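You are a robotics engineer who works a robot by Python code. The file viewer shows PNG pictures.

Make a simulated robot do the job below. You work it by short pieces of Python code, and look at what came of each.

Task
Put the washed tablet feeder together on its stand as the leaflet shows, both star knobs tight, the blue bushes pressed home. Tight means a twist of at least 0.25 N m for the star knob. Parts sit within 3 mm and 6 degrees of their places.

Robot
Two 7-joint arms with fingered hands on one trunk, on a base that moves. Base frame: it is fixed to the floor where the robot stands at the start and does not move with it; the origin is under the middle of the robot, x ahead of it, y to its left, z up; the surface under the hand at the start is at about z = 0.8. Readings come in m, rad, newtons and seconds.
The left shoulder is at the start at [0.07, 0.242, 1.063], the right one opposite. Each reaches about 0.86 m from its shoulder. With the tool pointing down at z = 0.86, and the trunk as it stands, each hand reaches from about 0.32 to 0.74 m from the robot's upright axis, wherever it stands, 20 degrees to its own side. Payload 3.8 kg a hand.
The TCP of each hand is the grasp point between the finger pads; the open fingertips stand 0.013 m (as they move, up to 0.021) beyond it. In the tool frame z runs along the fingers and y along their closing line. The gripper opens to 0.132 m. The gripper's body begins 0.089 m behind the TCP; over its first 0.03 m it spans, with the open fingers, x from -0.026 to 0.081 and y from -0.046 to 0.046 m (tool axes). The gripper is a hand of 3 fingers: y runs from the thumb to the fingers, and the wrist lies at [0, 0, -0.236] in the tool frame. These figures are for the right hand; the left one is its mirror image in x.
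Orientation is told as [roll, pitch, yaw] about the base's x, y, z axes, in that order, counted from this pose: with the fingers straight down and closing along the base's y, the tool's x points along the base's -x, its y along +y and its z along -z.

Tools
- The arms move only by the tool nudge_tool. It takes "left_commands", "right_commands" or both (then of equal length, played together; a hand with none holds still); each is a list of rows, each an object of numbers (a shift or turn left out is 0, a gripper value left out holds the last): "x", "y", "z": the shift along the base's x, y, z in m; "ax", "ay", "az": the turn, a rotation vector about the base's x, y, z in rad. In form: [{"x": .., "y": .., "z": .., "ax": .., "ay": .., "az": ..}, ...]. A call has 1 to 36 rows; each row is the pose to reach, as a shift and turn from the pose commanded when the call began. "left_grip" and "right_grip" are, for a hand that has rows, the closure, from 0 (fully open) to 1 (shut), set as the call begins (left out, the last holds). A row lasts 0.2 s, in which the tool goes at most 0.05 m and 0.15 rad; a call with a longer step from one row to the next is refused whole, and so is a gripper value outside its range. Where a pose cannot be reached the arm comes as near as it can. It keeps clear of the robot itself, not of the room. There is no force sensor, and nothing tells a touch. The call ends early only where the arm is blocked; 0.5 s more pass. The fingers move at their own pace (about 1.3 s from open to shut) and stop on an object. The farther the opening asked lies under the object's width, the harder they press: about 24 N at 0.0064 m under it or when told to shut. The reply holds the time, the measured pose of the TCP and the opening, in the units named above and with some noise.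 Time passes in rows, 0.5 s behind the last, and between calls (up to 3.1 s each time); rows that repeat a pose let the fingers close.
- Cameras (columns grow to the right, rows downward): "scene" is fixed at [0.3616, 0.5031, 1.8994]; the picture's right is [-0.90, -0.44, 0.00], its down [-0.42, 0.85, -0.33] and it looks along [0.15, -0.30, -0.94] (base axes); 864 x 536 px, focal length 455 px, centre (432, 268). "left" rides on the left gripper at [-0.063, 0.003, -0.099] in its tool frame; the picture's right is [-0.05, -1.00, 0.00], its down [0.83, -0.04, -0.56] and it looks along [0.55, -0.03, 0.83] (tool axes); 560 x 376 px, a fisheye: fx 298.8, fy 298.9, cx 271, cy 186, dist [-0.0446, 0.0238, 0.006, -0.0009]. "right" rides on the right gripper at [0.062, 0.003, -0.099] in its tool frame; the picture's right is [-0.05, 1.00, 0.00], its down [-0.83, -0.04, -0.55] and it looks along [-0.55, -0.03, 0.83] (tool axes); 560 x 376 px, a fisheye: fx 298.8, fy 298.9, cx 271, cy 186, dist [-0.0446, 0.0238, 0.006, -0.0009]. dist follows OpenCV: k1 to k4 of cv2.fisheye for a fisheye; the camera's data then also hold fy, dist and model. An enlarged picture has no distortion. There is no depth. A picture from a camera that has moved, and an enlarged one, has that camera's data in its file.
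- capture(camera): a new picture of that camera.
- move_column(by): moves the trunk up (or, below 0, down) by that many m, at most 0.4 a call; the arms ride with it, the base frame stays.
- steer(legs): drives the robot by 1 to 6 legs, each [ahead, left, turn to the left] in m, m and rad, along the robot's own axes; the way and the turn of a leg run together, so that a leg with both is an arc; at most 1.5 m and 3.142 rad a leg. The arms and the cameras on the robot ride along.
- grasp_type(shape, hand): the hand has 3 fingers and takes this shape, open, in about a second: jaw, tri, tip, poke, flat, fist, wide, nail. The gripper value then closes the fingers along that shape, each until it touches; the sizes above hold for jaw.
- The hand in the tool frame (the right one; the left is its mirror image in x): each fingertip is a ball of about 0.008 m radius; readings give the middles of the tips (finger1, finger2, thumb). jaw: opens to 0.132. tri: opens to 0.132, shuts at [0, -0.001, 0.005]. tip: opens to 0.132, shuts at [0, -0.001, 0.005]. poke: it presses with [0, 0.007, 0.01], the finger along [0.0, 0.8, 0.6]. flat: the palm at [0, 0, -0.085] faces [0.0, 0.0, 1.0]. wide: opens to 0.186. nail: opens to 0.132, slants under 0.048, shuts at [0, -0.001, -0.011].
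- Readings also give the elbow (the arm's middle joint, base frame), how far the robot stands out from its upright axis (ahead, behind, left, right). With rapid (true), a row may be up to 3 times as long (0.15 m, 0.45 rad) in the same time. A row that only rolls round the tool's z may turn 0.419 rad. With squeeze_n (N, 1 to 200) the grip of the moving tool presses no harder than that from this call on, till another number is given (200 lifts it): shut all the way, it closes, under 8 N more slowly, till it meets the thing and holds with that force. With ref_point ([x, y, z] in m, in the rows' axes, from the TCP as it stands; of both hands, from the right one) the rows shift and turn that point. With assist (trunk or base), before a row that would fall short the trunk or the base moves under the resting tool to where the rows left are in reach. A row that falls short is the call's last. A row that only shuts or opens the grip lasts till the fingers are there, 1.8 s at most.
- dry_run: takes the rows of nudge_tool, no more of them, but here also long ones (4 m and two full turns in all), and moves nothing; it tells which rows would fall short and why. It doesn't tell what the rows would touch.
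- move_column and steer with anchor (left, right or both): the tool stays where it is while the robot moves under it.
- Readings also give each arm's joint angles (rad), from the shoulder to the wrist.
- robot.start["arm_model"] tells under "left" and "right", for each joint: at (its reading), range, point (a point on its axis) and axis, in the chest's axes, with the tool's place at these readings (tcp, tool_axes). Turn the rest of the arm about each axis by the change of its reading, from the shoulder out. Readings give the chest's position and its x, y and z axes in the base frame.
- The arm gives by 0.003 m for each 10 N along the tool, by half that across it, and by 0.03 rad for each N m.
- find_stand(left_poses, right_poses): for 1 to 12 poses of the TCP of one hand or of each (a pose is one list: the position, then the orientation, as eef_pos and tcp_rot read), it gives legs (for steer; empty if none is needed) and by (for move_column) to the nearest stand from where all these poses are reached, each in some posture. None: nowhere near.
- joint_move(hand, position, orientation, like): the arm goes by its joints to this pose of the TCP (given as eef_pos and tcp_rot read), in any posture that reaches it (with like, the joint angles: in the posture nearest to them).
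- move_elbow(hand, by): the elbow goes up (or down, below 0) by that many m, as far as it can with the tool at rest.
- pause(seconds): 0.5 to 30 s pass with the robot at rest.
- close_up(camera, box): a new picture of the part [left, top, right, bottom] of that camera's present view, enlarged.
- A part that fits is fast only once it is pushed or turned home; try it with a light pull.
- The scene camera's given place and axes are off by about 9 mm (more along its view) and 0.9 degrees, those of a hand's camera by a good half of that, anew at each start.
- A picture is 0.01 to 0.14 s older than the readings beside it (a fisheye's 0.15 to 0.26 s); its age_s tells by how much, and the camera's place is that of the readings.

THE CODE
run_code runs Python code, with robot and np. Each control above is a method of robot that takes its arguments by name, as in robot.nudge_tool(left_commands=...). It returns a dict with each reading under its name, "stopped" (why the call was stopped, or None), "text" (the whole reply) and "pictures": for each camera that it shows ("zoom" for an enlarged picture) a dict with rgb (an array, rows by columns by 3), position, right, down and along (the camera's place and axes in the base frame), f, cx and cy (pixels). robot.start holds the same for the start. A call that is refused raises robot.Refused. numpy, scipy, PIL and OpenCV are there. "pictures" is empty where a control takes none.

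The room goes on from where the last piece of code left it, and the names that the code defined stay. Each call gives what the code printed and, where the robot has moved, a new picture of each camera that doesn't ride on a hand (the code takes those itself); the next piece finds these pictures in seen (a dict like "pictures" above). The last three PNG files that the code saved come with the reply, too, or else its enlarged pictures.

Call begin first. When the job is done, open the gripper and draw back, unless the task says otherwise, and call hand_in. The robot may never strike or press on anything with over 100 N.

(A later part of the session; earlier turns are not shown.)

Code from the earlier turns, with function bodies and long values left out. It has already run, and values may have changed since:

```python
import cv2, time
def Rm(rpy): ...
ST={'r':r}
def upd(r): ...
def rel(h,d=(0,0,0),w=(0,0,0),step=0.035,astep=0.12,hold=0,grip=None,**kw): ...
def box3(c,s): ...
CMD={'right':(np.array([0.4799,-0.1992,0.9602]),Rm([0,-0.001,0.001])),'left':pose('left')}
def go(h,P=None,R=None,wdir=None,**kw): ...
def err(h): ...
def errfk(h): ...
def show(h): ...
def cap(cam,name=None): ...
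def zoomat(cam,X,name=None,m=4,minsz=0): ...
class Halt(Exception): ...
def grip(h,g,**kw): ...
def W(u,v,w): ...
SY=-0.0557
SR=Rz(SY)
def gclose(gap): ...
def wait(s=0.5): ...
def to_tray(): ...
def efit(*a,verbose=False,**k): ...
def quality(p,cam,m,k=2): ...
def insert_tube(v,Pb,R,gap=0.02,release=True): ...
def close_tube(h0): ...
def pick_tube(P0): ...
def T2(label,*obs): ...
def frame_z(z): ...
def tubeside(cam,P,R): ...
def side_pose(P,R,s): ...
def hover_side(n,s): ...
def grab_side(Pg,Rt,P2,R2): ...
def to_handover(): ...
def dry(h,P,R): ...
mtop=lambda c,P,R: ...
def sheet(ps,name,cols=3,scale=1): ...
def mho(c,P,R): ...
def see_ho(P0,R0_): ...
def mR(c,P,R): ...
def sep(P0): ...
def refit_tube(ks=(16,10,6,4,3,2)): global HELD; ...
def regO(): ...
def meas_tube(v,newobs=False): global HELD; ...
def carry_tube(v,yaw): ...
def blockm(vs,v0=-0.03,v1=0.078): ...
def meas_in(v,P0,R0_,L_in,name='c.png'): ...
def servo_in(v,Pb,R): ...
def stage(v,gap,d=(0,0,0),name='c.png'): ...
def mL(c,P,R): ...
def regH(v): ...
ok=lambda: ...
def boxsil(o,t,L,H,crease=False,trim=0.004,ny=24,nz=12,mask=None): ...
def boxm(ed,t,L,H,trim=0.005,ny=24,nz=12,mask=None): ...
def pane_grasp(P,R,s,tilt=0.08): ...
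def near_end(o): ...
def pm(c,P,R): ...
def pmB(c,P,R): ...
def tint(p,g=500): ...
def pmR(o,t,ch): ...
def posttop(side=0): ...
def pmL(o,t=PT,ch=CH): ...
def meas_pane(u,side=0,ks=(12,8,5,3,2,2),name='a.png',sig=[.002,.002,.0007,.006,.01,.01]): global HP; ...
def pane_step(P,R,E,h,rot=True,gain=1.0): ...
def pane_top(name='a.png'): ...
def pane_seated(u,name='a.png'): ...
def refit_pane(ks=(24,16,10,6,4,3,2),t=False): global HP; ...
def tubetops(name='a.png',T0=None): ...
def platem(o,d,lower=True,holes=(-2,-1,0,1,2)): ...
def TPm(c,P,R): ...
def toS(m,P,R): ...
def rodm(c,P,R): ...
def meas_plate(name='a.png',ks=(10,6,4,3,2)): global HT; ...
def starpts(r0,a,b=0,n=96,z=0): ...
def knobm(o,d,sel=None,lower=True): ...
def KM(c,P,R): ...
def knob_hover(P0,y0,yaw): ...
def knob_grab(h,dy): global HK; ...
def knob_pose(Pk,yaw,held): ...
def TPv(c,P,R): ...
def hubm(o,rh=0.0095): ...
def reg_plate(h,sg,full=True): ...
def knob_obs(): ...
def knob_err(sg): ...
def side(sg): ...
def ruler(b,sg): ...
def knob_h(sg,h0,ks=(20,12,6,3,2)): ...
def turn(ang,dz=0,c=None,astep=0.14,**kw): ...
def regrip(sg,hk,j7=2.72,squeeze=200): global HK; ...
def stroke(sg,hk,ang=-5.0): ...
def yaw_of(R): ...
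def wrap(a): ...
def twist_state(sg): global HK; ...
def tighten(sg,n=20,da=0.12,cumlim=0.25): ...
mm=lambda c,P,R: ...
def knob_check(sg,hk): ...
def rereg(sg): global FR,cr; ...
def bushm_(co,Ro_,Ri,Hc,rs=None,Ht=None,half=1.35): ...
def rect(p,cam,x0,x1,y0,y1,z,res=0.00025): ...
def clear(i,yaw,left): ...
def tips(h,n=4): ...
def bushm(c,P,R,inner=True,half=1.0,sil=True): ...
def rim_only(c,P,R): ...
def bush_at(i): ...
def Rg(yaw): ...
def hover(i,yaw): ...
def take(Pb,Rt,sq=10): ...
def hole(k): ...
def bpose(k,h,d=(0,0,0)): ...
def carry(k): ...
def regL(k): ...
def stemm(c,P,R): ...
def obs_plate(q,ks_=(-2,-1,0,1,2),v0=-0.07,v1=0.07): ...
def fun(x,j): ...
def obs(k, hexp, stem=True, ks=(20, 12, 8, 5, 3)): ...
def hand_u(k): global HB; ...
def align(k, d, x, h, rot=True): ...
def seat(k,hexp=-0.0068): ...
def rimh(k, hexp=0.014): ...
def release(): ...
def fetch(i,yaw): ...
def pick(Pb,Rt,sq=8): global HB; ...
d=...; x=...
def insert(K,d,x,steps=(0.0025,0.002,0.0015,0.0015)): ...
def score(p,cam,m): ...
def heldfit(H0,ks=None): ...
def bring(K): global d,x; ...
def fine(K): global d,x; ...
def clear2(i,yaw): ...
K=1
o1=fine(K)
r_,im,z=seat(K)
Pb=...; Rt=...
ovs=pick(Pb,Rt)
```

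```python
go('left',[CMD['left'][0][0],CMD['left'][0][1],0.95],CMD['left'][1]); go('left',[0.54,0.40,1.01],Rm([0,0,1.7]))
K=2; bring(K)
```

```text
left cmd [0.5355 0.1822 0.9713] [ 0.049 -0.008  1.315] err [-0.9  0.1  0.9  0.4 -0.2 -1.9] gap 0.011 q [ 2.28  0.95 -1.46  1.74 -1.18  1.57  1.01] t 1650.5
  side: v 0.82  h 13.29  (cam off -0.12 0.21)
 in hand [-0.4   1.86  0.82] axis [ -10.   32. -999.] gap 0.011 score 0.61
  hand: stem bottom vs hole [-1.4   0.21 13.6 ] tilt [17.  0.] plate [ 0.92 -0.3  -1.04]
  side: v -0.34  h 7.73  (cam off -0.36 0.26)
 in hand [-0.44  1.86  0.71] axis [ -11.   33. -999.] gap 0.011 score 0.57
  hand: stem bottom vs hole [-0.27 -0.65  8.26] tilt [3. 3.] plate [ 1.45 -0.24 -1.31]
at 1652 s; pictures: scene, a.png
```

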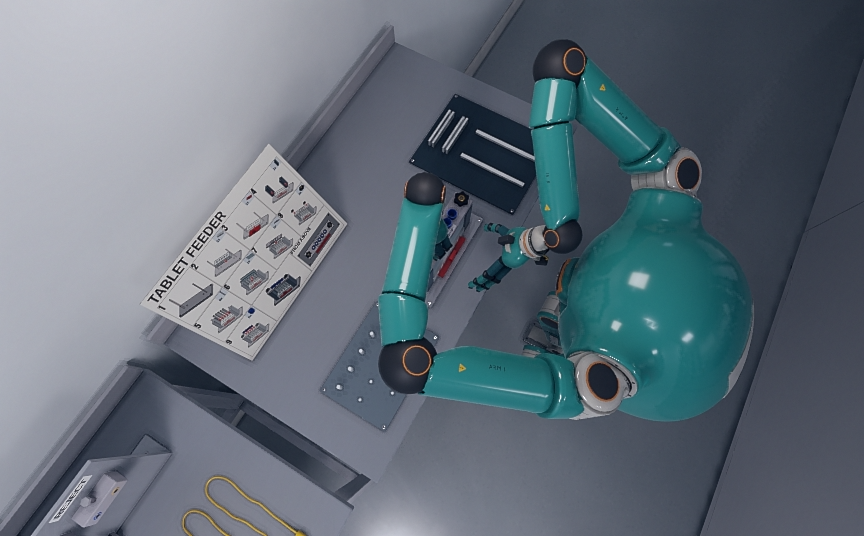

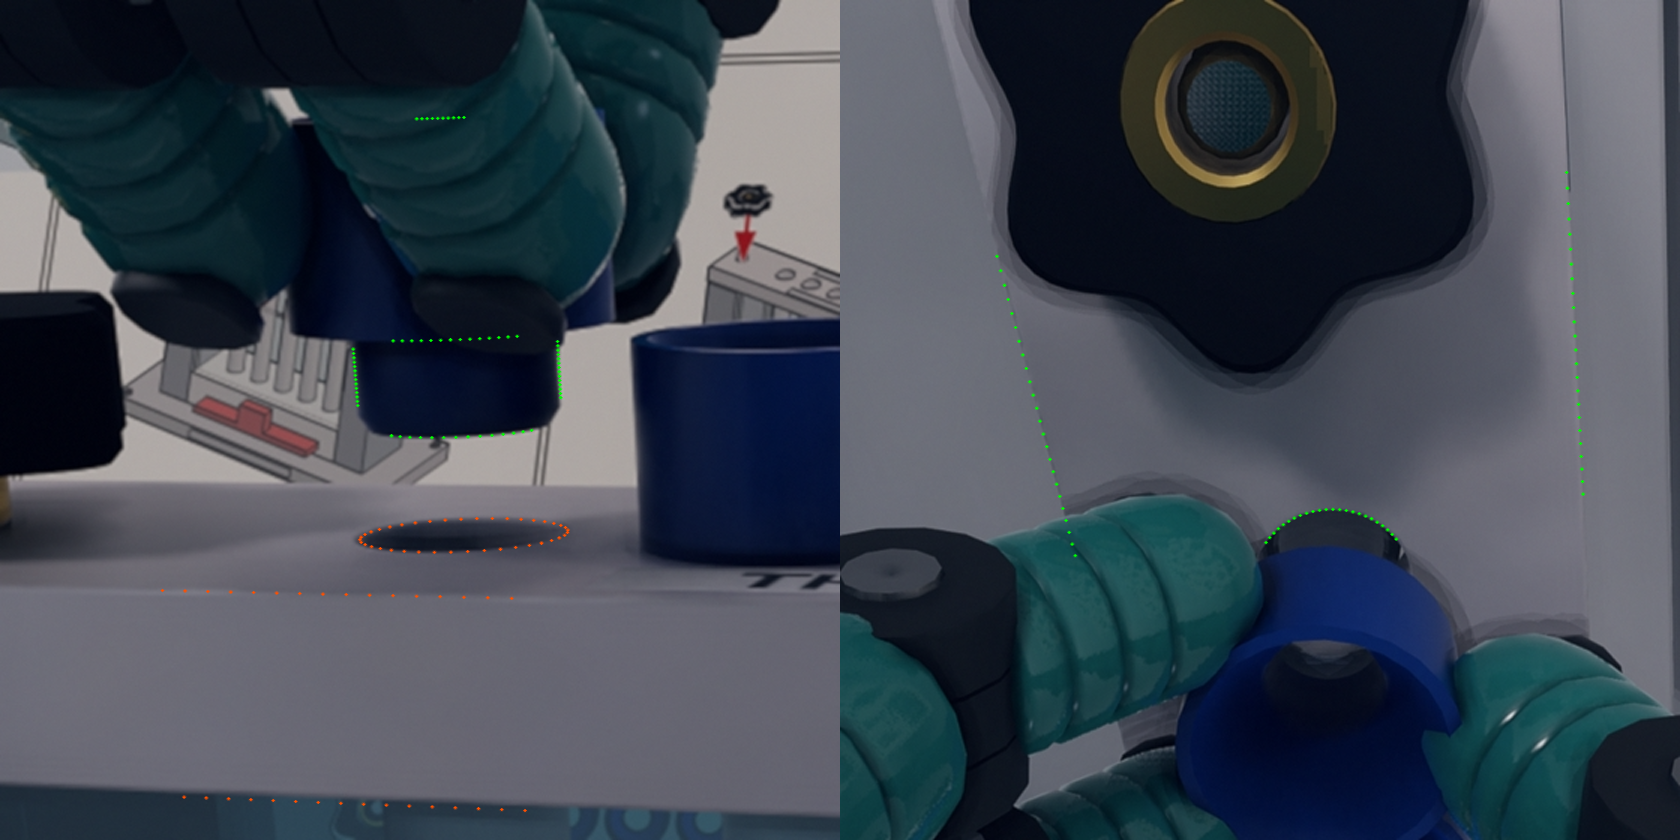

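```python
o1=fine(K)
if abs(x[0])<0.0009:
    ims=insert(K,d,x,steps=(0.0025,0.002,0.002,0.002)); sheet([cv2.resize(o1,(560,560))]+ims,'a.png',3,1)
else: sheet([o1],'a.png',1,1)
```

```text
side: v -0.23  h 3.18  (cam off -0.31 0.26)
cmd h -1.5 [-0.5 -0.2  0.7 -1.5  3.9 -2. ] [0.1 0.1 1.1]
 in hand [-0.43  1.86  0.74] axis [ -11.   33. -999.] gap 0.011 score 0.60
cmd h -3.5 [-0.4 -0.1 -0.2 -1.5  3.9 -1. ] [-0.2  0.2  0.5]
 in hand [-0.4   3.23 -0.53] axis [  47.   69. -997.] gap 0.0101 score 0.18
Traceback (most recent call last):
  File "code226", line 3, in <module>
    ims=insert(K,d,x,steps=(0.0025,0.002,0.002,0.002)); sheet([cv2.resize(o1,(560,560))]+ims,'a.png',3,1)
  File "code210", line 8, in insert
    sheet(ims+[ov],'a.png',3,1); raise Halt('slip in hand')
                                 ^^^^^^^^^^^^^^^^^^^^^^^^^^
Halt: slip in hand
at 1657 s; pictures: scene, a.png
```

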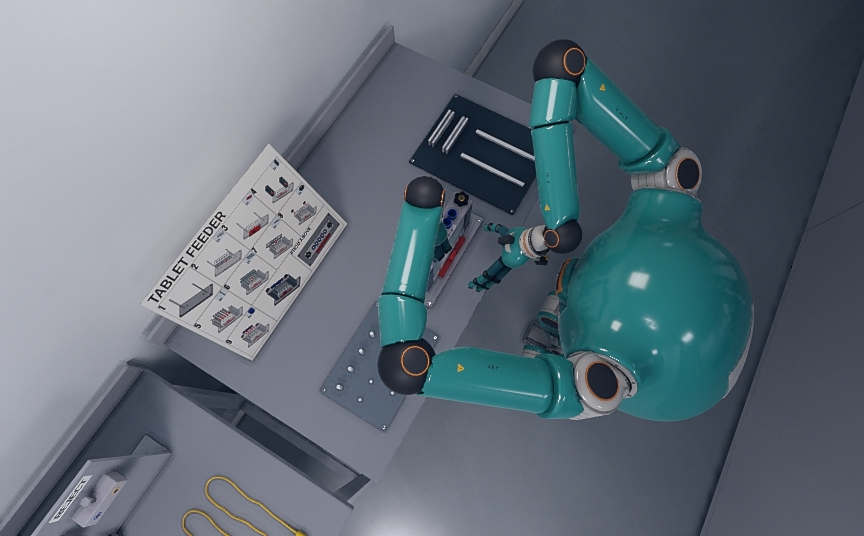

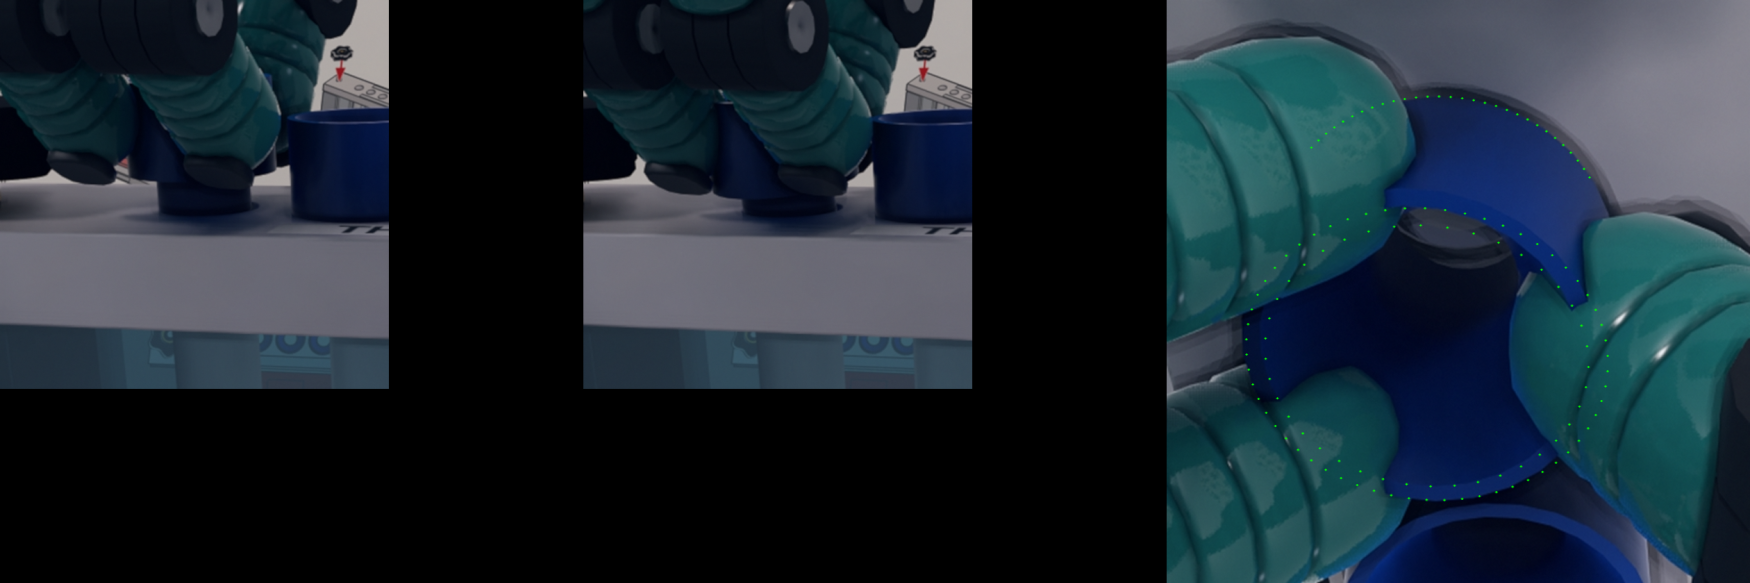

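```python
ims=[]
for s in(0.0018,0.0017):
    rel('left',[0,0,-s],step=0.0013); wait(0.6); print(err('left').round(1),ST['r']['left_finger_gap']); ims.append(rimh(K)['rgb'][::-1,::-1].copy())
sheet(ims,'a.png',2,1.4)
```

```text
[-0.8 -0.2  1.4 -1.5  3.9 -1. ] 0.0099
[ 0.4  0.2  1.6 -1.5  3.9 -1. ] 0.0099
at 1659 s; pictures: scene, a.png
```

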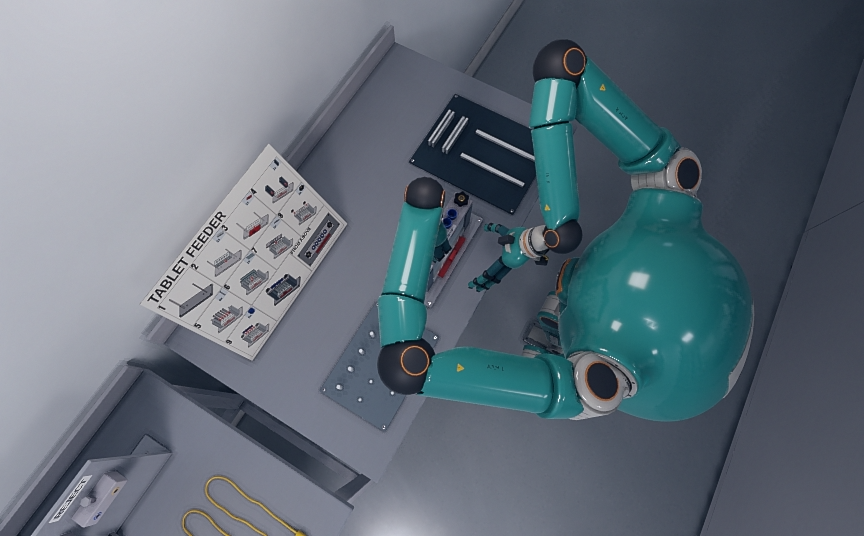

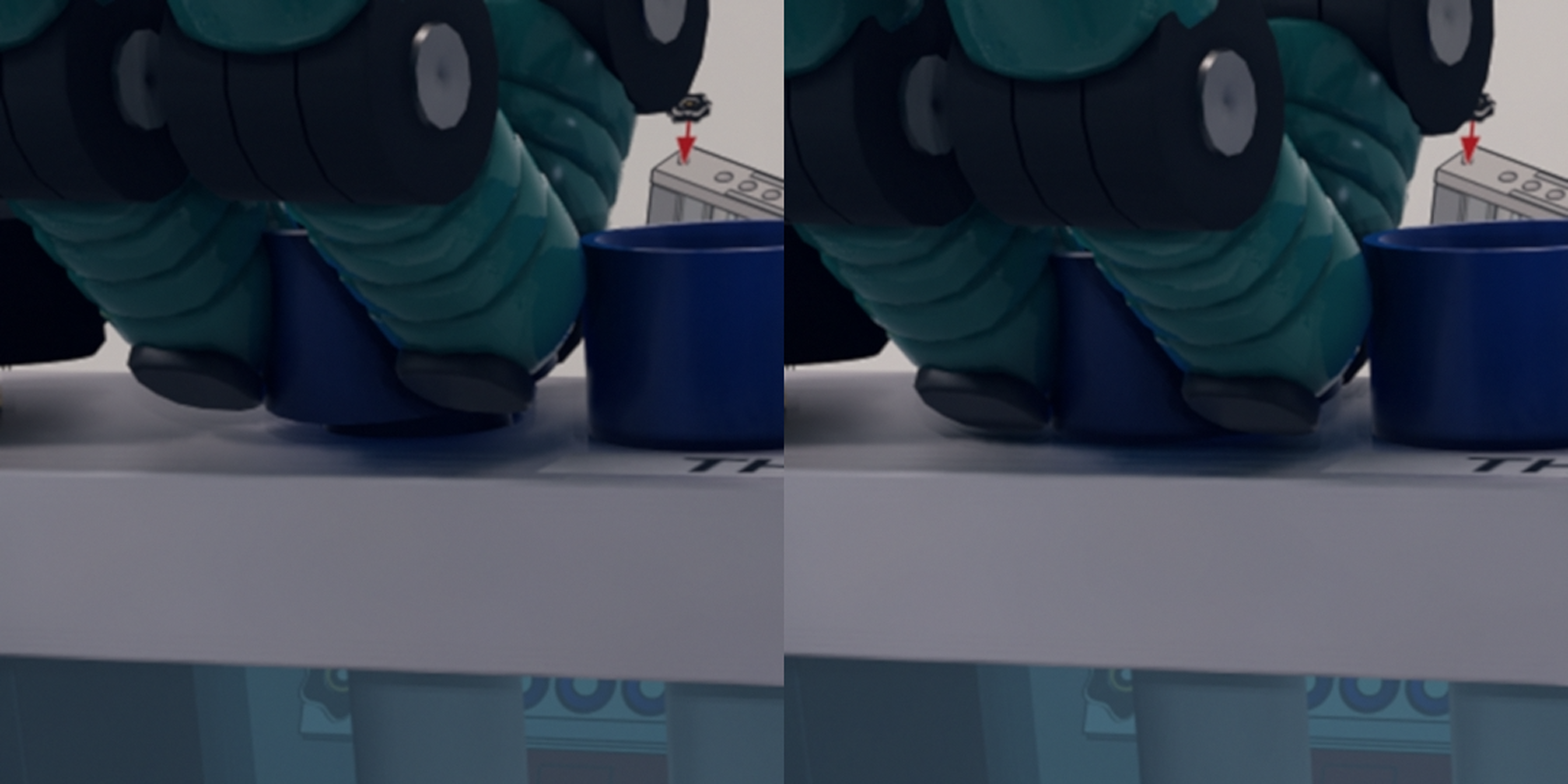

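```python
release(); rel('left',[0,0,0.04]); wait(0.6)
z=zoomat('right',box3(W(0,0,0.128),[0.012,0.068,0.012]))
r=upd(robot.grasp_type(shape='tri',hand='left')); print(r['text'][:600])
g,t=grip('left',1,squeeze_n=200); wait(1.0); print(ST['r']['left_finger_gap'],np.round(np.array(ST['r']['left_fingertips'])*1000,1).tolist()); show('left')
z2=zoomat('right',box3(CMD['left'][0],[0.03,0.03,0.03])); p=cap('left')
sheet([z['rgb'][::-1,::-1].copy(),z2['rgb'][::-1,::-1].copy(),p],'a.png',3,1)
```

```text
open 0.0402 [[-12.3, 28.7, 4.7], [12.0, 28.0, 5.1], [-0.4, -29.1, 4.0]]
time: 1665.4
left_eef_pos: [0.5371, 0.1833, 1.0213]
left_tcp_rot: [0.035, -0.008, 1.314]
left_finger_gap: 0.124
left_shape: tri
left_fingertips: [[-0.0119, 0.0719, 0.0056], [0.0122, 0.0716, 0.0062], [0.0006, -0.0726, 0.0046]]
left_joint angles: [2.365, 0.96, -1.435, 1.684, -1.121, 1.651, 0.986]
left_elbow: [0.4244, 0.4501, 1.2282]
right_eef_pos: [0.4193, 0.136, 0.93]
right_tcp_rot: [0.001, -0.601, 0.247]
right_finger_gap: 0.1315
right_shape: jaw
right_fingertips: [[0.0113, 0.0737, 0.0052], [-0.012, 0.074, 0.006], [0.0005, -0.0749, 0.0043]]
right_joint angles: [2.553, 0.641, -1.634, 2.44, 1.276
0.0 [[-12.8, -0.1, 2.9], [11.6, -0.1, 3.2], [0.4, -3.1, 0.6]]
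left cmd [0.5368 0.1823 1.0211] [ 0.032 -0.01   1.315] err [ 0.3  1.   0.2 -1.5  3.9 -1. ] gap 0.0 q [ 2.37  0.96 -1.44  1.68 -1.12  1.65  0.99] t 1671.9
at 1672 s; pictures: scene, a.png
```

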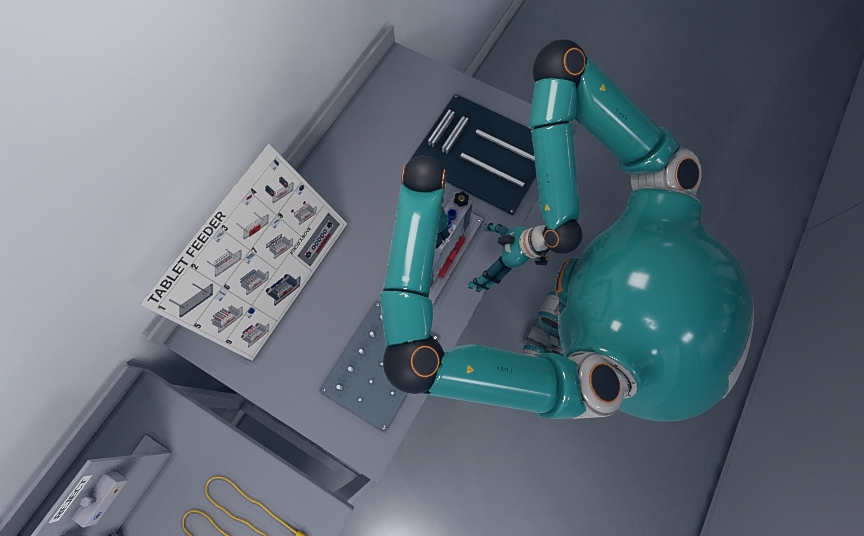

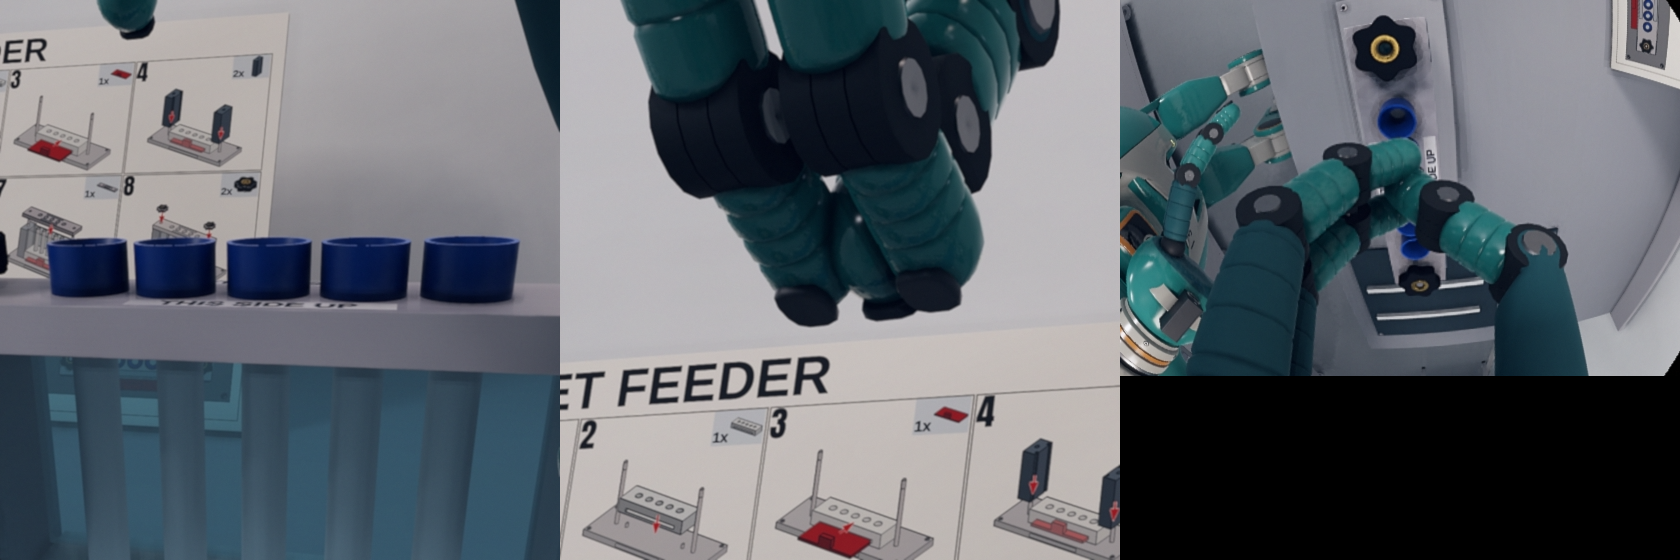

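```python
RP=Rm([0,0,SY])
def ppose(k,dz): return hole(k)+SR@[0.0008+0.0005,0.0,0.014+dz]
go('left',ppose(2,0.06),RP); go('left',ppose(2,0.016),RP,step=0.012); wait(0.7); show('left')
def look(k): 
    z=zoomat('right',box3(hole(k)+[0,0,0.012],[0.012,0.028,0.024])); return z['rgb'][::-1,::-1].copy()
p=zoomat('left',box3(hole(2)+[0,0,0.012],[0.02,0.03,0.015]))
sheet([look(2),p],'a.png',2,1.4)
```

```text
left cmd [0.5348 0.1831 0.9676] [ 0.     0.    -0.056] err [ 0.8 -0.1  1.5  4.9 -1.3 -1.3] gap 0.0 q [ 2.17  0.96 -1.31  1.8  -1.29  1.63 -0.3 ] t 1676.6
at 1677 s; pictures: scene, a.png
```

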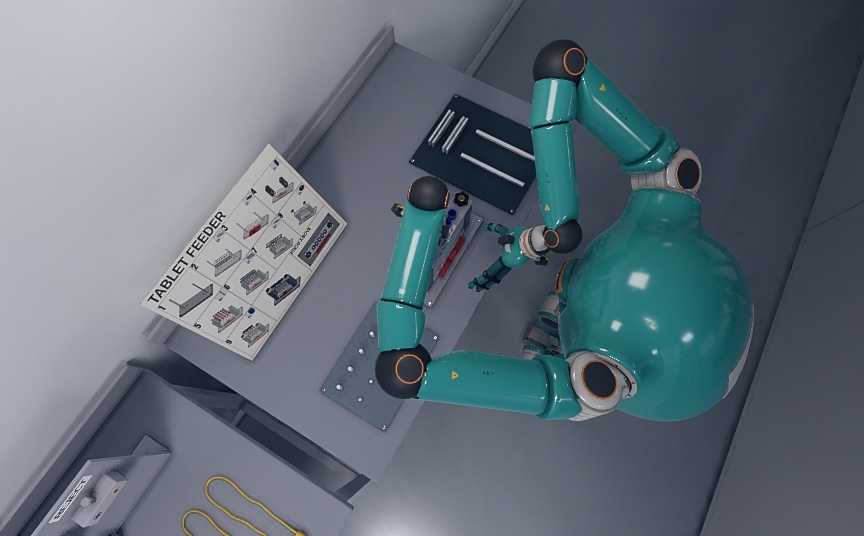

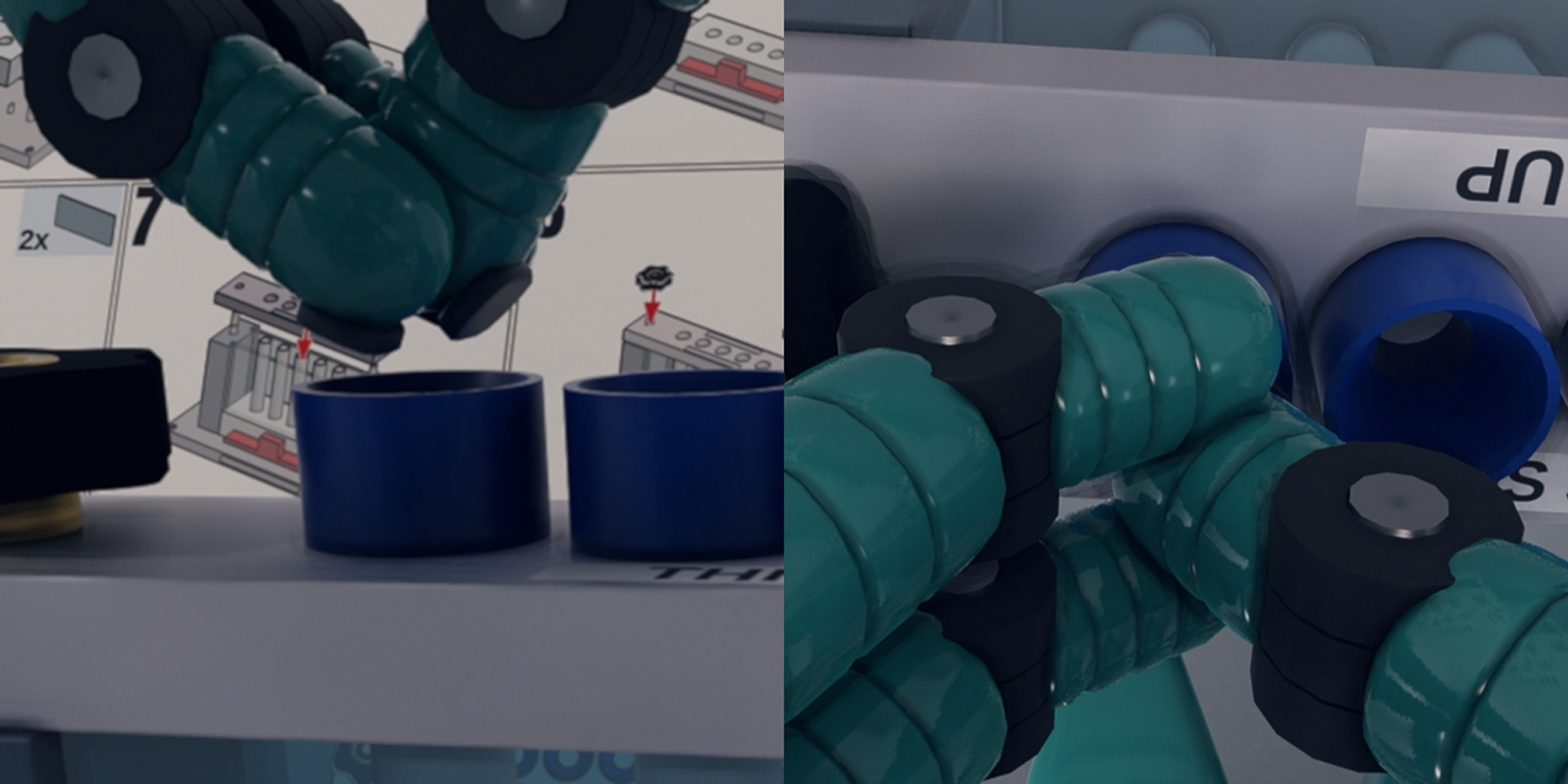

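```python
def lag(): return 0.5*(err('left')[:3]+errfk('left')[:3])
def press(k,lim=6.5,nmax=10,start=0.016):
    dz=start; ims=[]; l0=lag()[2]
    for n in range(nmax):
        s=0.003 if n==0 else 0.002
        rel('left',[0,0,-s],step=0.003); dz-=s
        l=lag(); print('  dz %.0f lag'%(dz*1000),l.round(1),'tip z',np.round(np.array(ST['r']['left_fingertips'])[:,2]*1000,1)); ims.append(look(k))
        if l[2]-0.7>=lim or np.hypot(l[0],l[1])>3: break
    return ims
ims=press(2,nmax=6); sheet(ims,'a.png',3,1)
```

```text
dz 13 lag [-0.3 -0.2  1.1] tip z [2.9 3.2 0.6]
  dz 11 lag [-0.1 -0.2  2.3] tip z [2.9 3.2 0.6]
  dz 9 lag [0.2 0.1 4.6] tip z [2.9 3.2 0.6]
  dz 7 lag [-0.   0.5  5.6] tip z [2.8 2.6 0.6]
  dz 5 lag [0.3 0.5 7.7] tip z [2.8 2.6 0.6]
at 1679 s; pictures: scene, a.png
```

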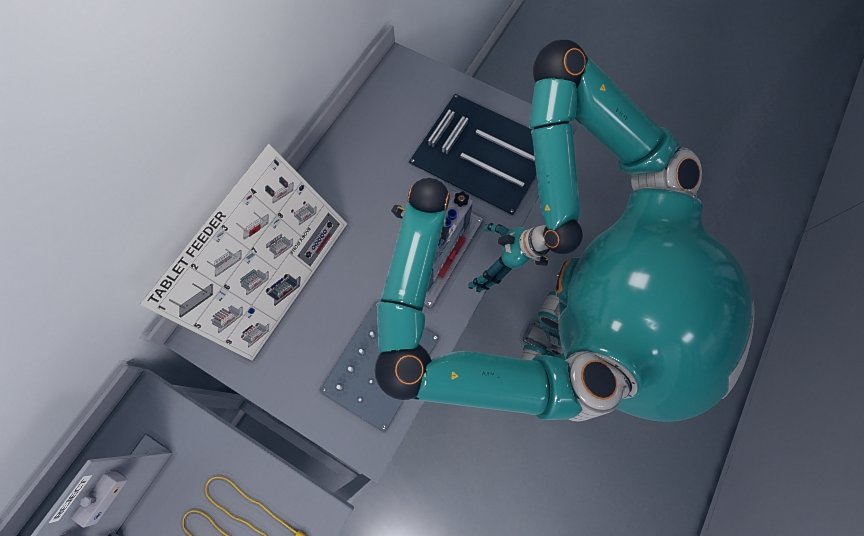

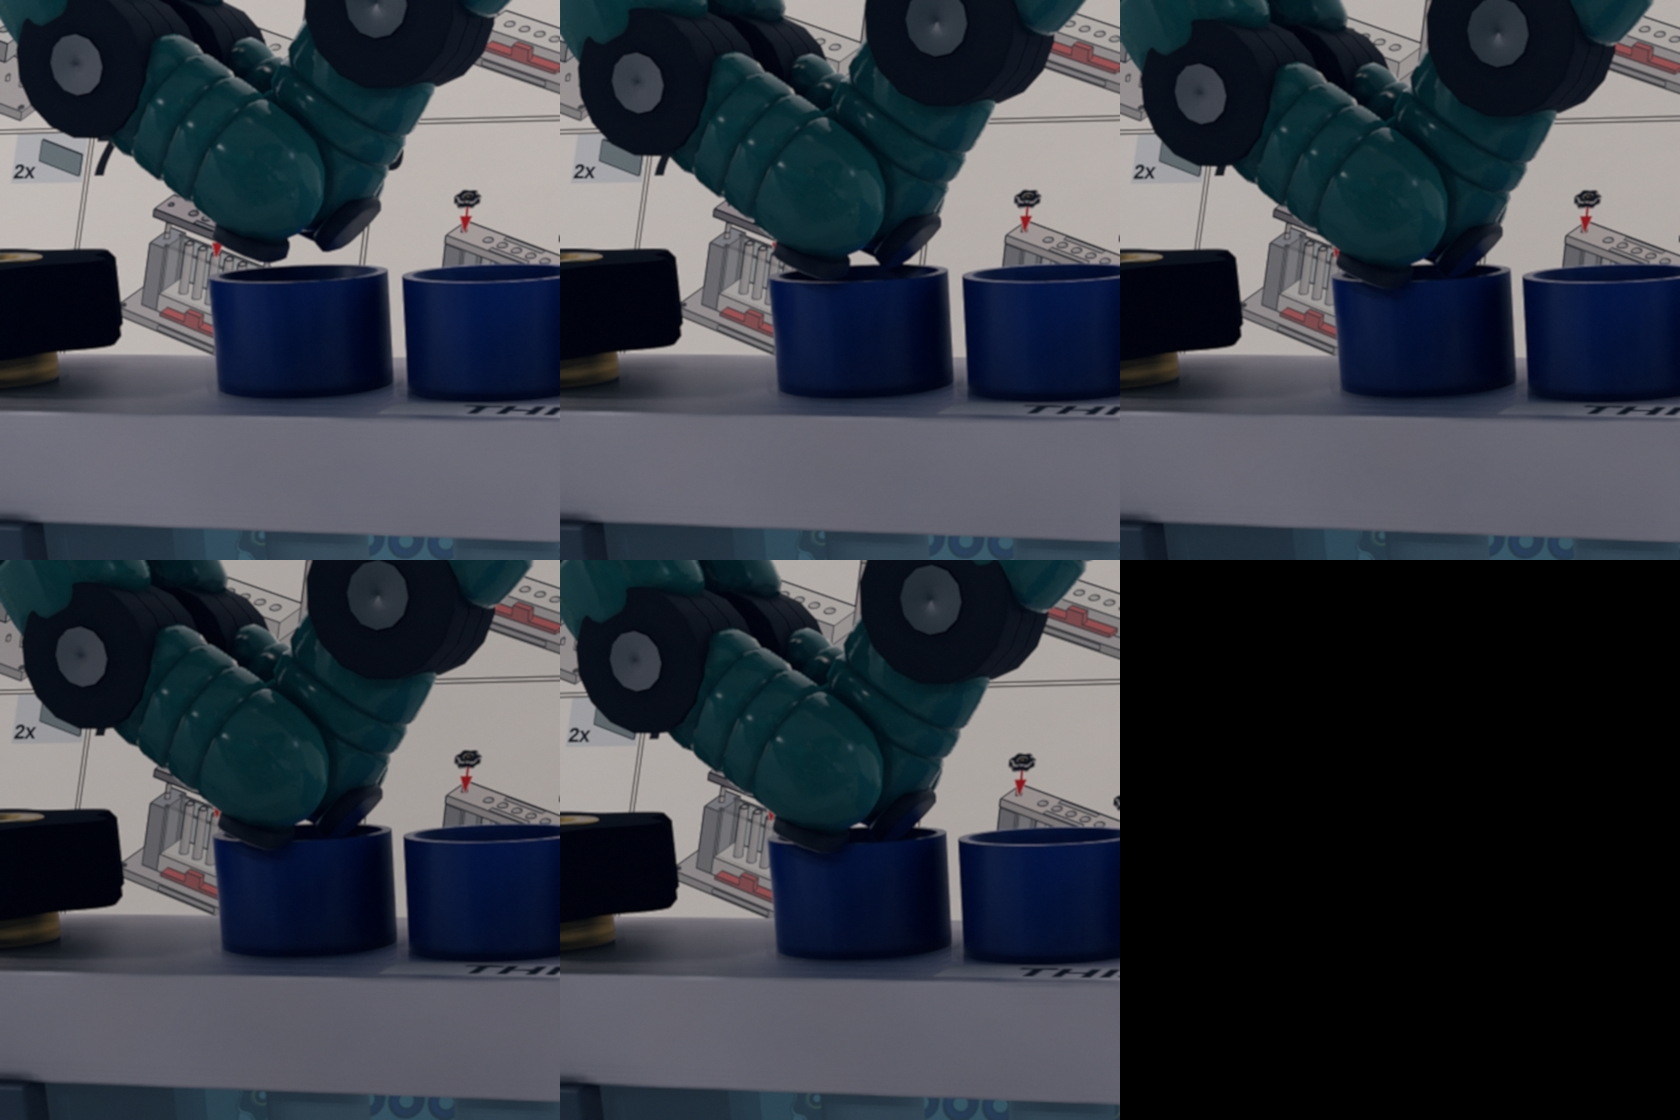

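```python
rel('left',[0,0,-0.002]); wait(0.5); print(lag().round(1)); ims=[look(2)]
for k in(1,0,-1,-2):
    rel('left',[0,0,0.019],step=0.006)
    go('left',ppose(k,0.022),RP,step=0.015); go('left',ppose(k,0.013),RP,step=0.005)
    l0=lag(); go('left',ppose(k,0.008),RP,step=0.002); l1=lag()
    if np.hypot(l1[0],l1[1])>2.5 or l1[2]>7.5: raise Halt(str(l1))
    go('left',ppose(k,0.003),RP,step=0.002); wait(0.5); print(k,l0.round(1),l1.round(1),lag().round(1)); ims.append(look(k))
rel('left',[0,0,0.02],step=0.006); rel('left',[0,0,0.05]); wait(0.6)
z=zoomat('right',box3(W(0,0,0.128),[0.012,0.068,0.012]))
sheet(ims+[z['rgb'][::-1,::-1].copy()],'a.png',3,1)
```

```text
[0.  0.8 8.4]
1 [1.8 0.4 0.7] [0.9 0.3 3.6] [1.2 1.4 8.6]
0 [-0.3 -0.3  0.7] [0.2 0.2 4.5] [-0.   0.4  9.1]
-1 [0.2 0.1 0.4] [0.1 0.8 4.8] [0.7 0.9 9.4]
-2 [0.3 0.4 1.3] [ 0.6 -0.3  3.8] [-0.6  0.9  8.8]
at 1703 s; pictures: scene, a.png
```

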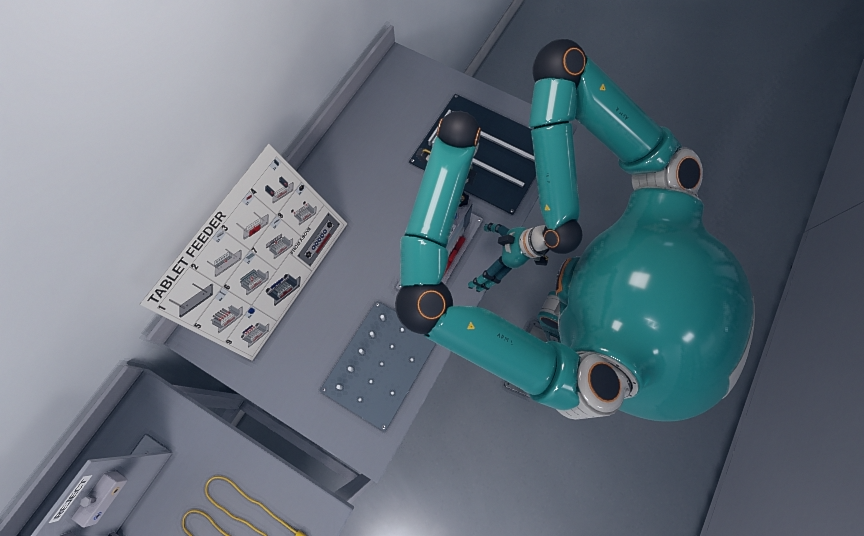

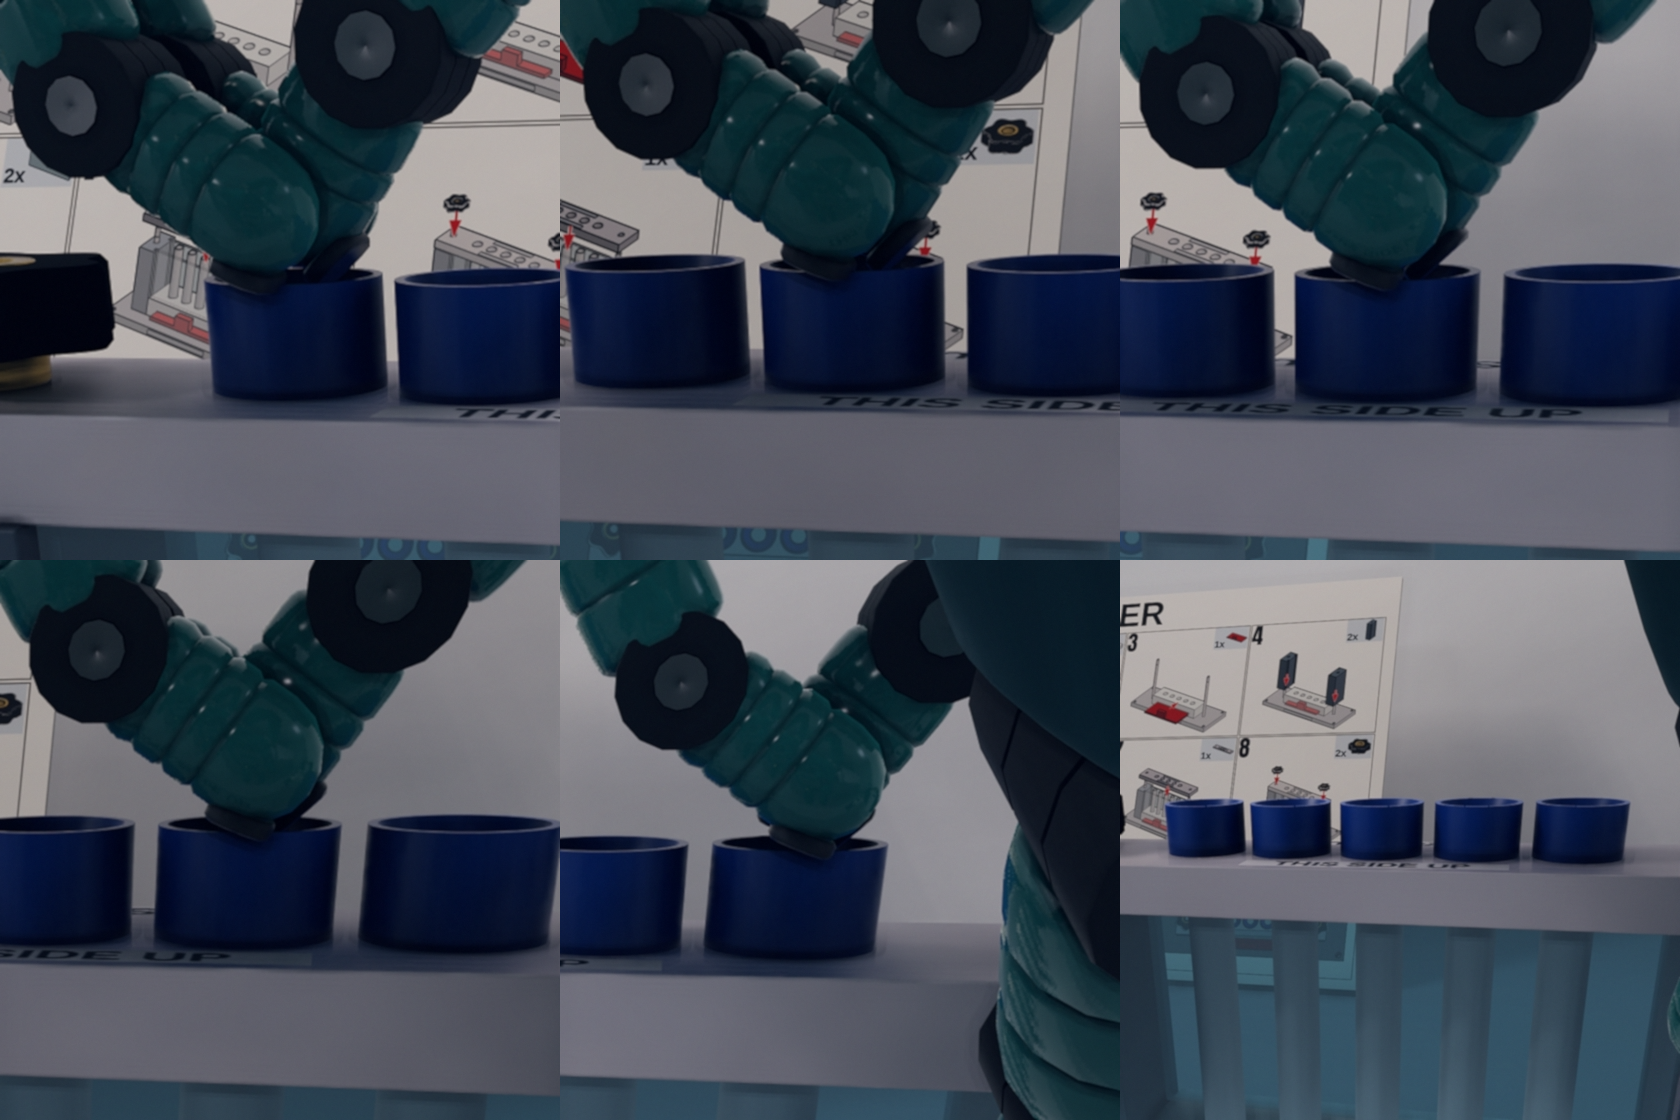

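```python
r=upd(robot.grasp_type(shape='jaw',hand='left')); grip('left',gclose(0.038),squeeze_n=200)
RJ=Rg(SY+np.pi/2)
def jpose(k,dz): return hole(k)+SR@[0.0008,0,0.014+dz]-RJ@np.array([0,0.0015,0.0012])
go('left',jpose(-2,0.07),RJ)
def pull(k):
    go('left',jpose(k,0.028),RJ,step=0.015); wait(0.5)
    t=np.array(ST['r']['left_fingertips'])
    if min(t[0,1],t[1,1],-t[2,1])<0.024: raise Halt('not open')
    go('left',jpose(k,0.0),RJ,step=0.007); wait(0.3)
    g,t=grip('left',1,squeeze_n=4); wait(1.2); l0=lag(); a=rimh(k)['rgb'][::-1,::-1].copy()
    rel('left',[0,0,0.003],step=0.001); wait(0.5); l1=lag(); b=rimh(k)['rgb'][::-1,::-1].copy()
    print(k,'gap',ST['r']['left_finger_gap'],l0.round(1),l1.round(1))
    rel('left',[0,0,-0.002],step=0.001); release(); return [a,b]
ims=pull(-1)+pull(0); sheet(ims,'a.png',2,1.2)
```

```text
-1 gap 0.0117 [0.1 0.3 1.3] [ 0.5 -0.2 -1.2]
 open 0.04 [[-12.0, 28.0, 5.1], [12.4, 28.5, 6.3], [0.6, -29.0, 4.2]]
0 gap 0.0129 [-0.5 -0.5  0.2] [-0.2 -0.1 -0.7]
 open 0.0401 [[-12.4, 28.4, 4.8], [12.2, 28.6, 4.8], [0.0, -29.2, 3.3]]
at 1732 s; pictures: scene, a.png
```

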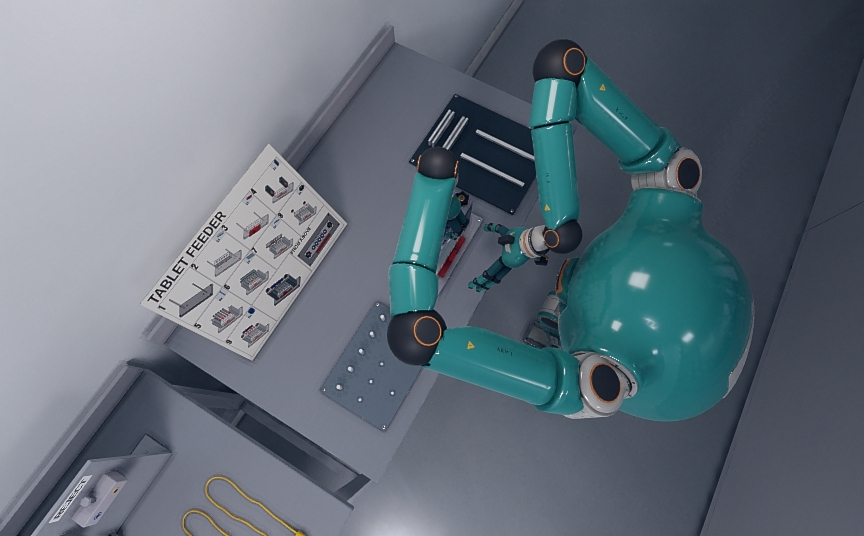

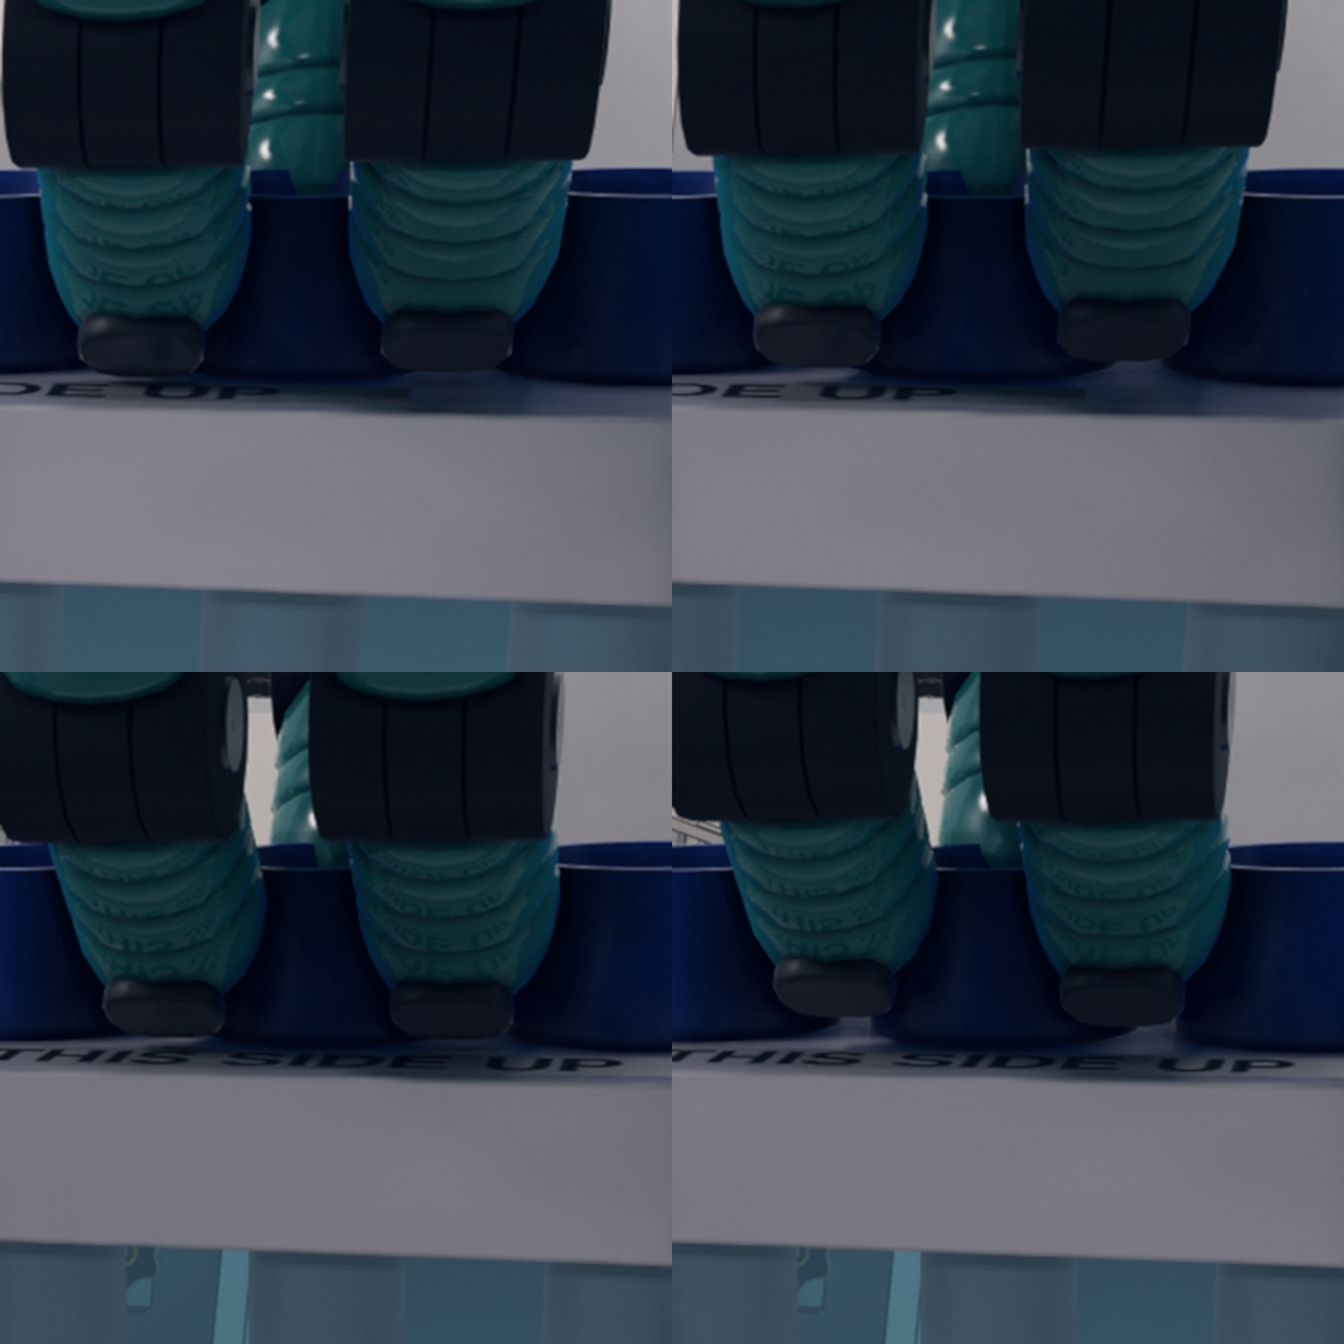

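```python
ims=pull(1)+pull(2)+pull(-2); sheet(ims[0::2]+ims[1::2],'a.png',3,1)
```

```text
1 gap 0.0155 [ 1.  -0.6  1.8] [ 0.3 -0.9 -0.9]
 open 0.0399 [[-12.2, 28.1, 5.2], [11.5, 28.1, 5.3], [0.4, -29.2, 3.1]]
2 gap 0.0077 [0.4 0.3 0.3] [ 0.4  0.5 -1. ]
 open 0.0395 [[-11.6, 27.8, 5.6], [11.6, 28.4, 4.7], [-0.4, -28.8, 4.6]]
-2 gap 0.0108 [-0.3  0.4  0.3] [ 0.6  0.1 -1.3]
 open 0.039 [[-12.5, 28.0, 6.3], [12.1, 28.0, 6.9], [0.2, -28.8, 3.5]]
at 1768 s; pictures: scene, a.png
```

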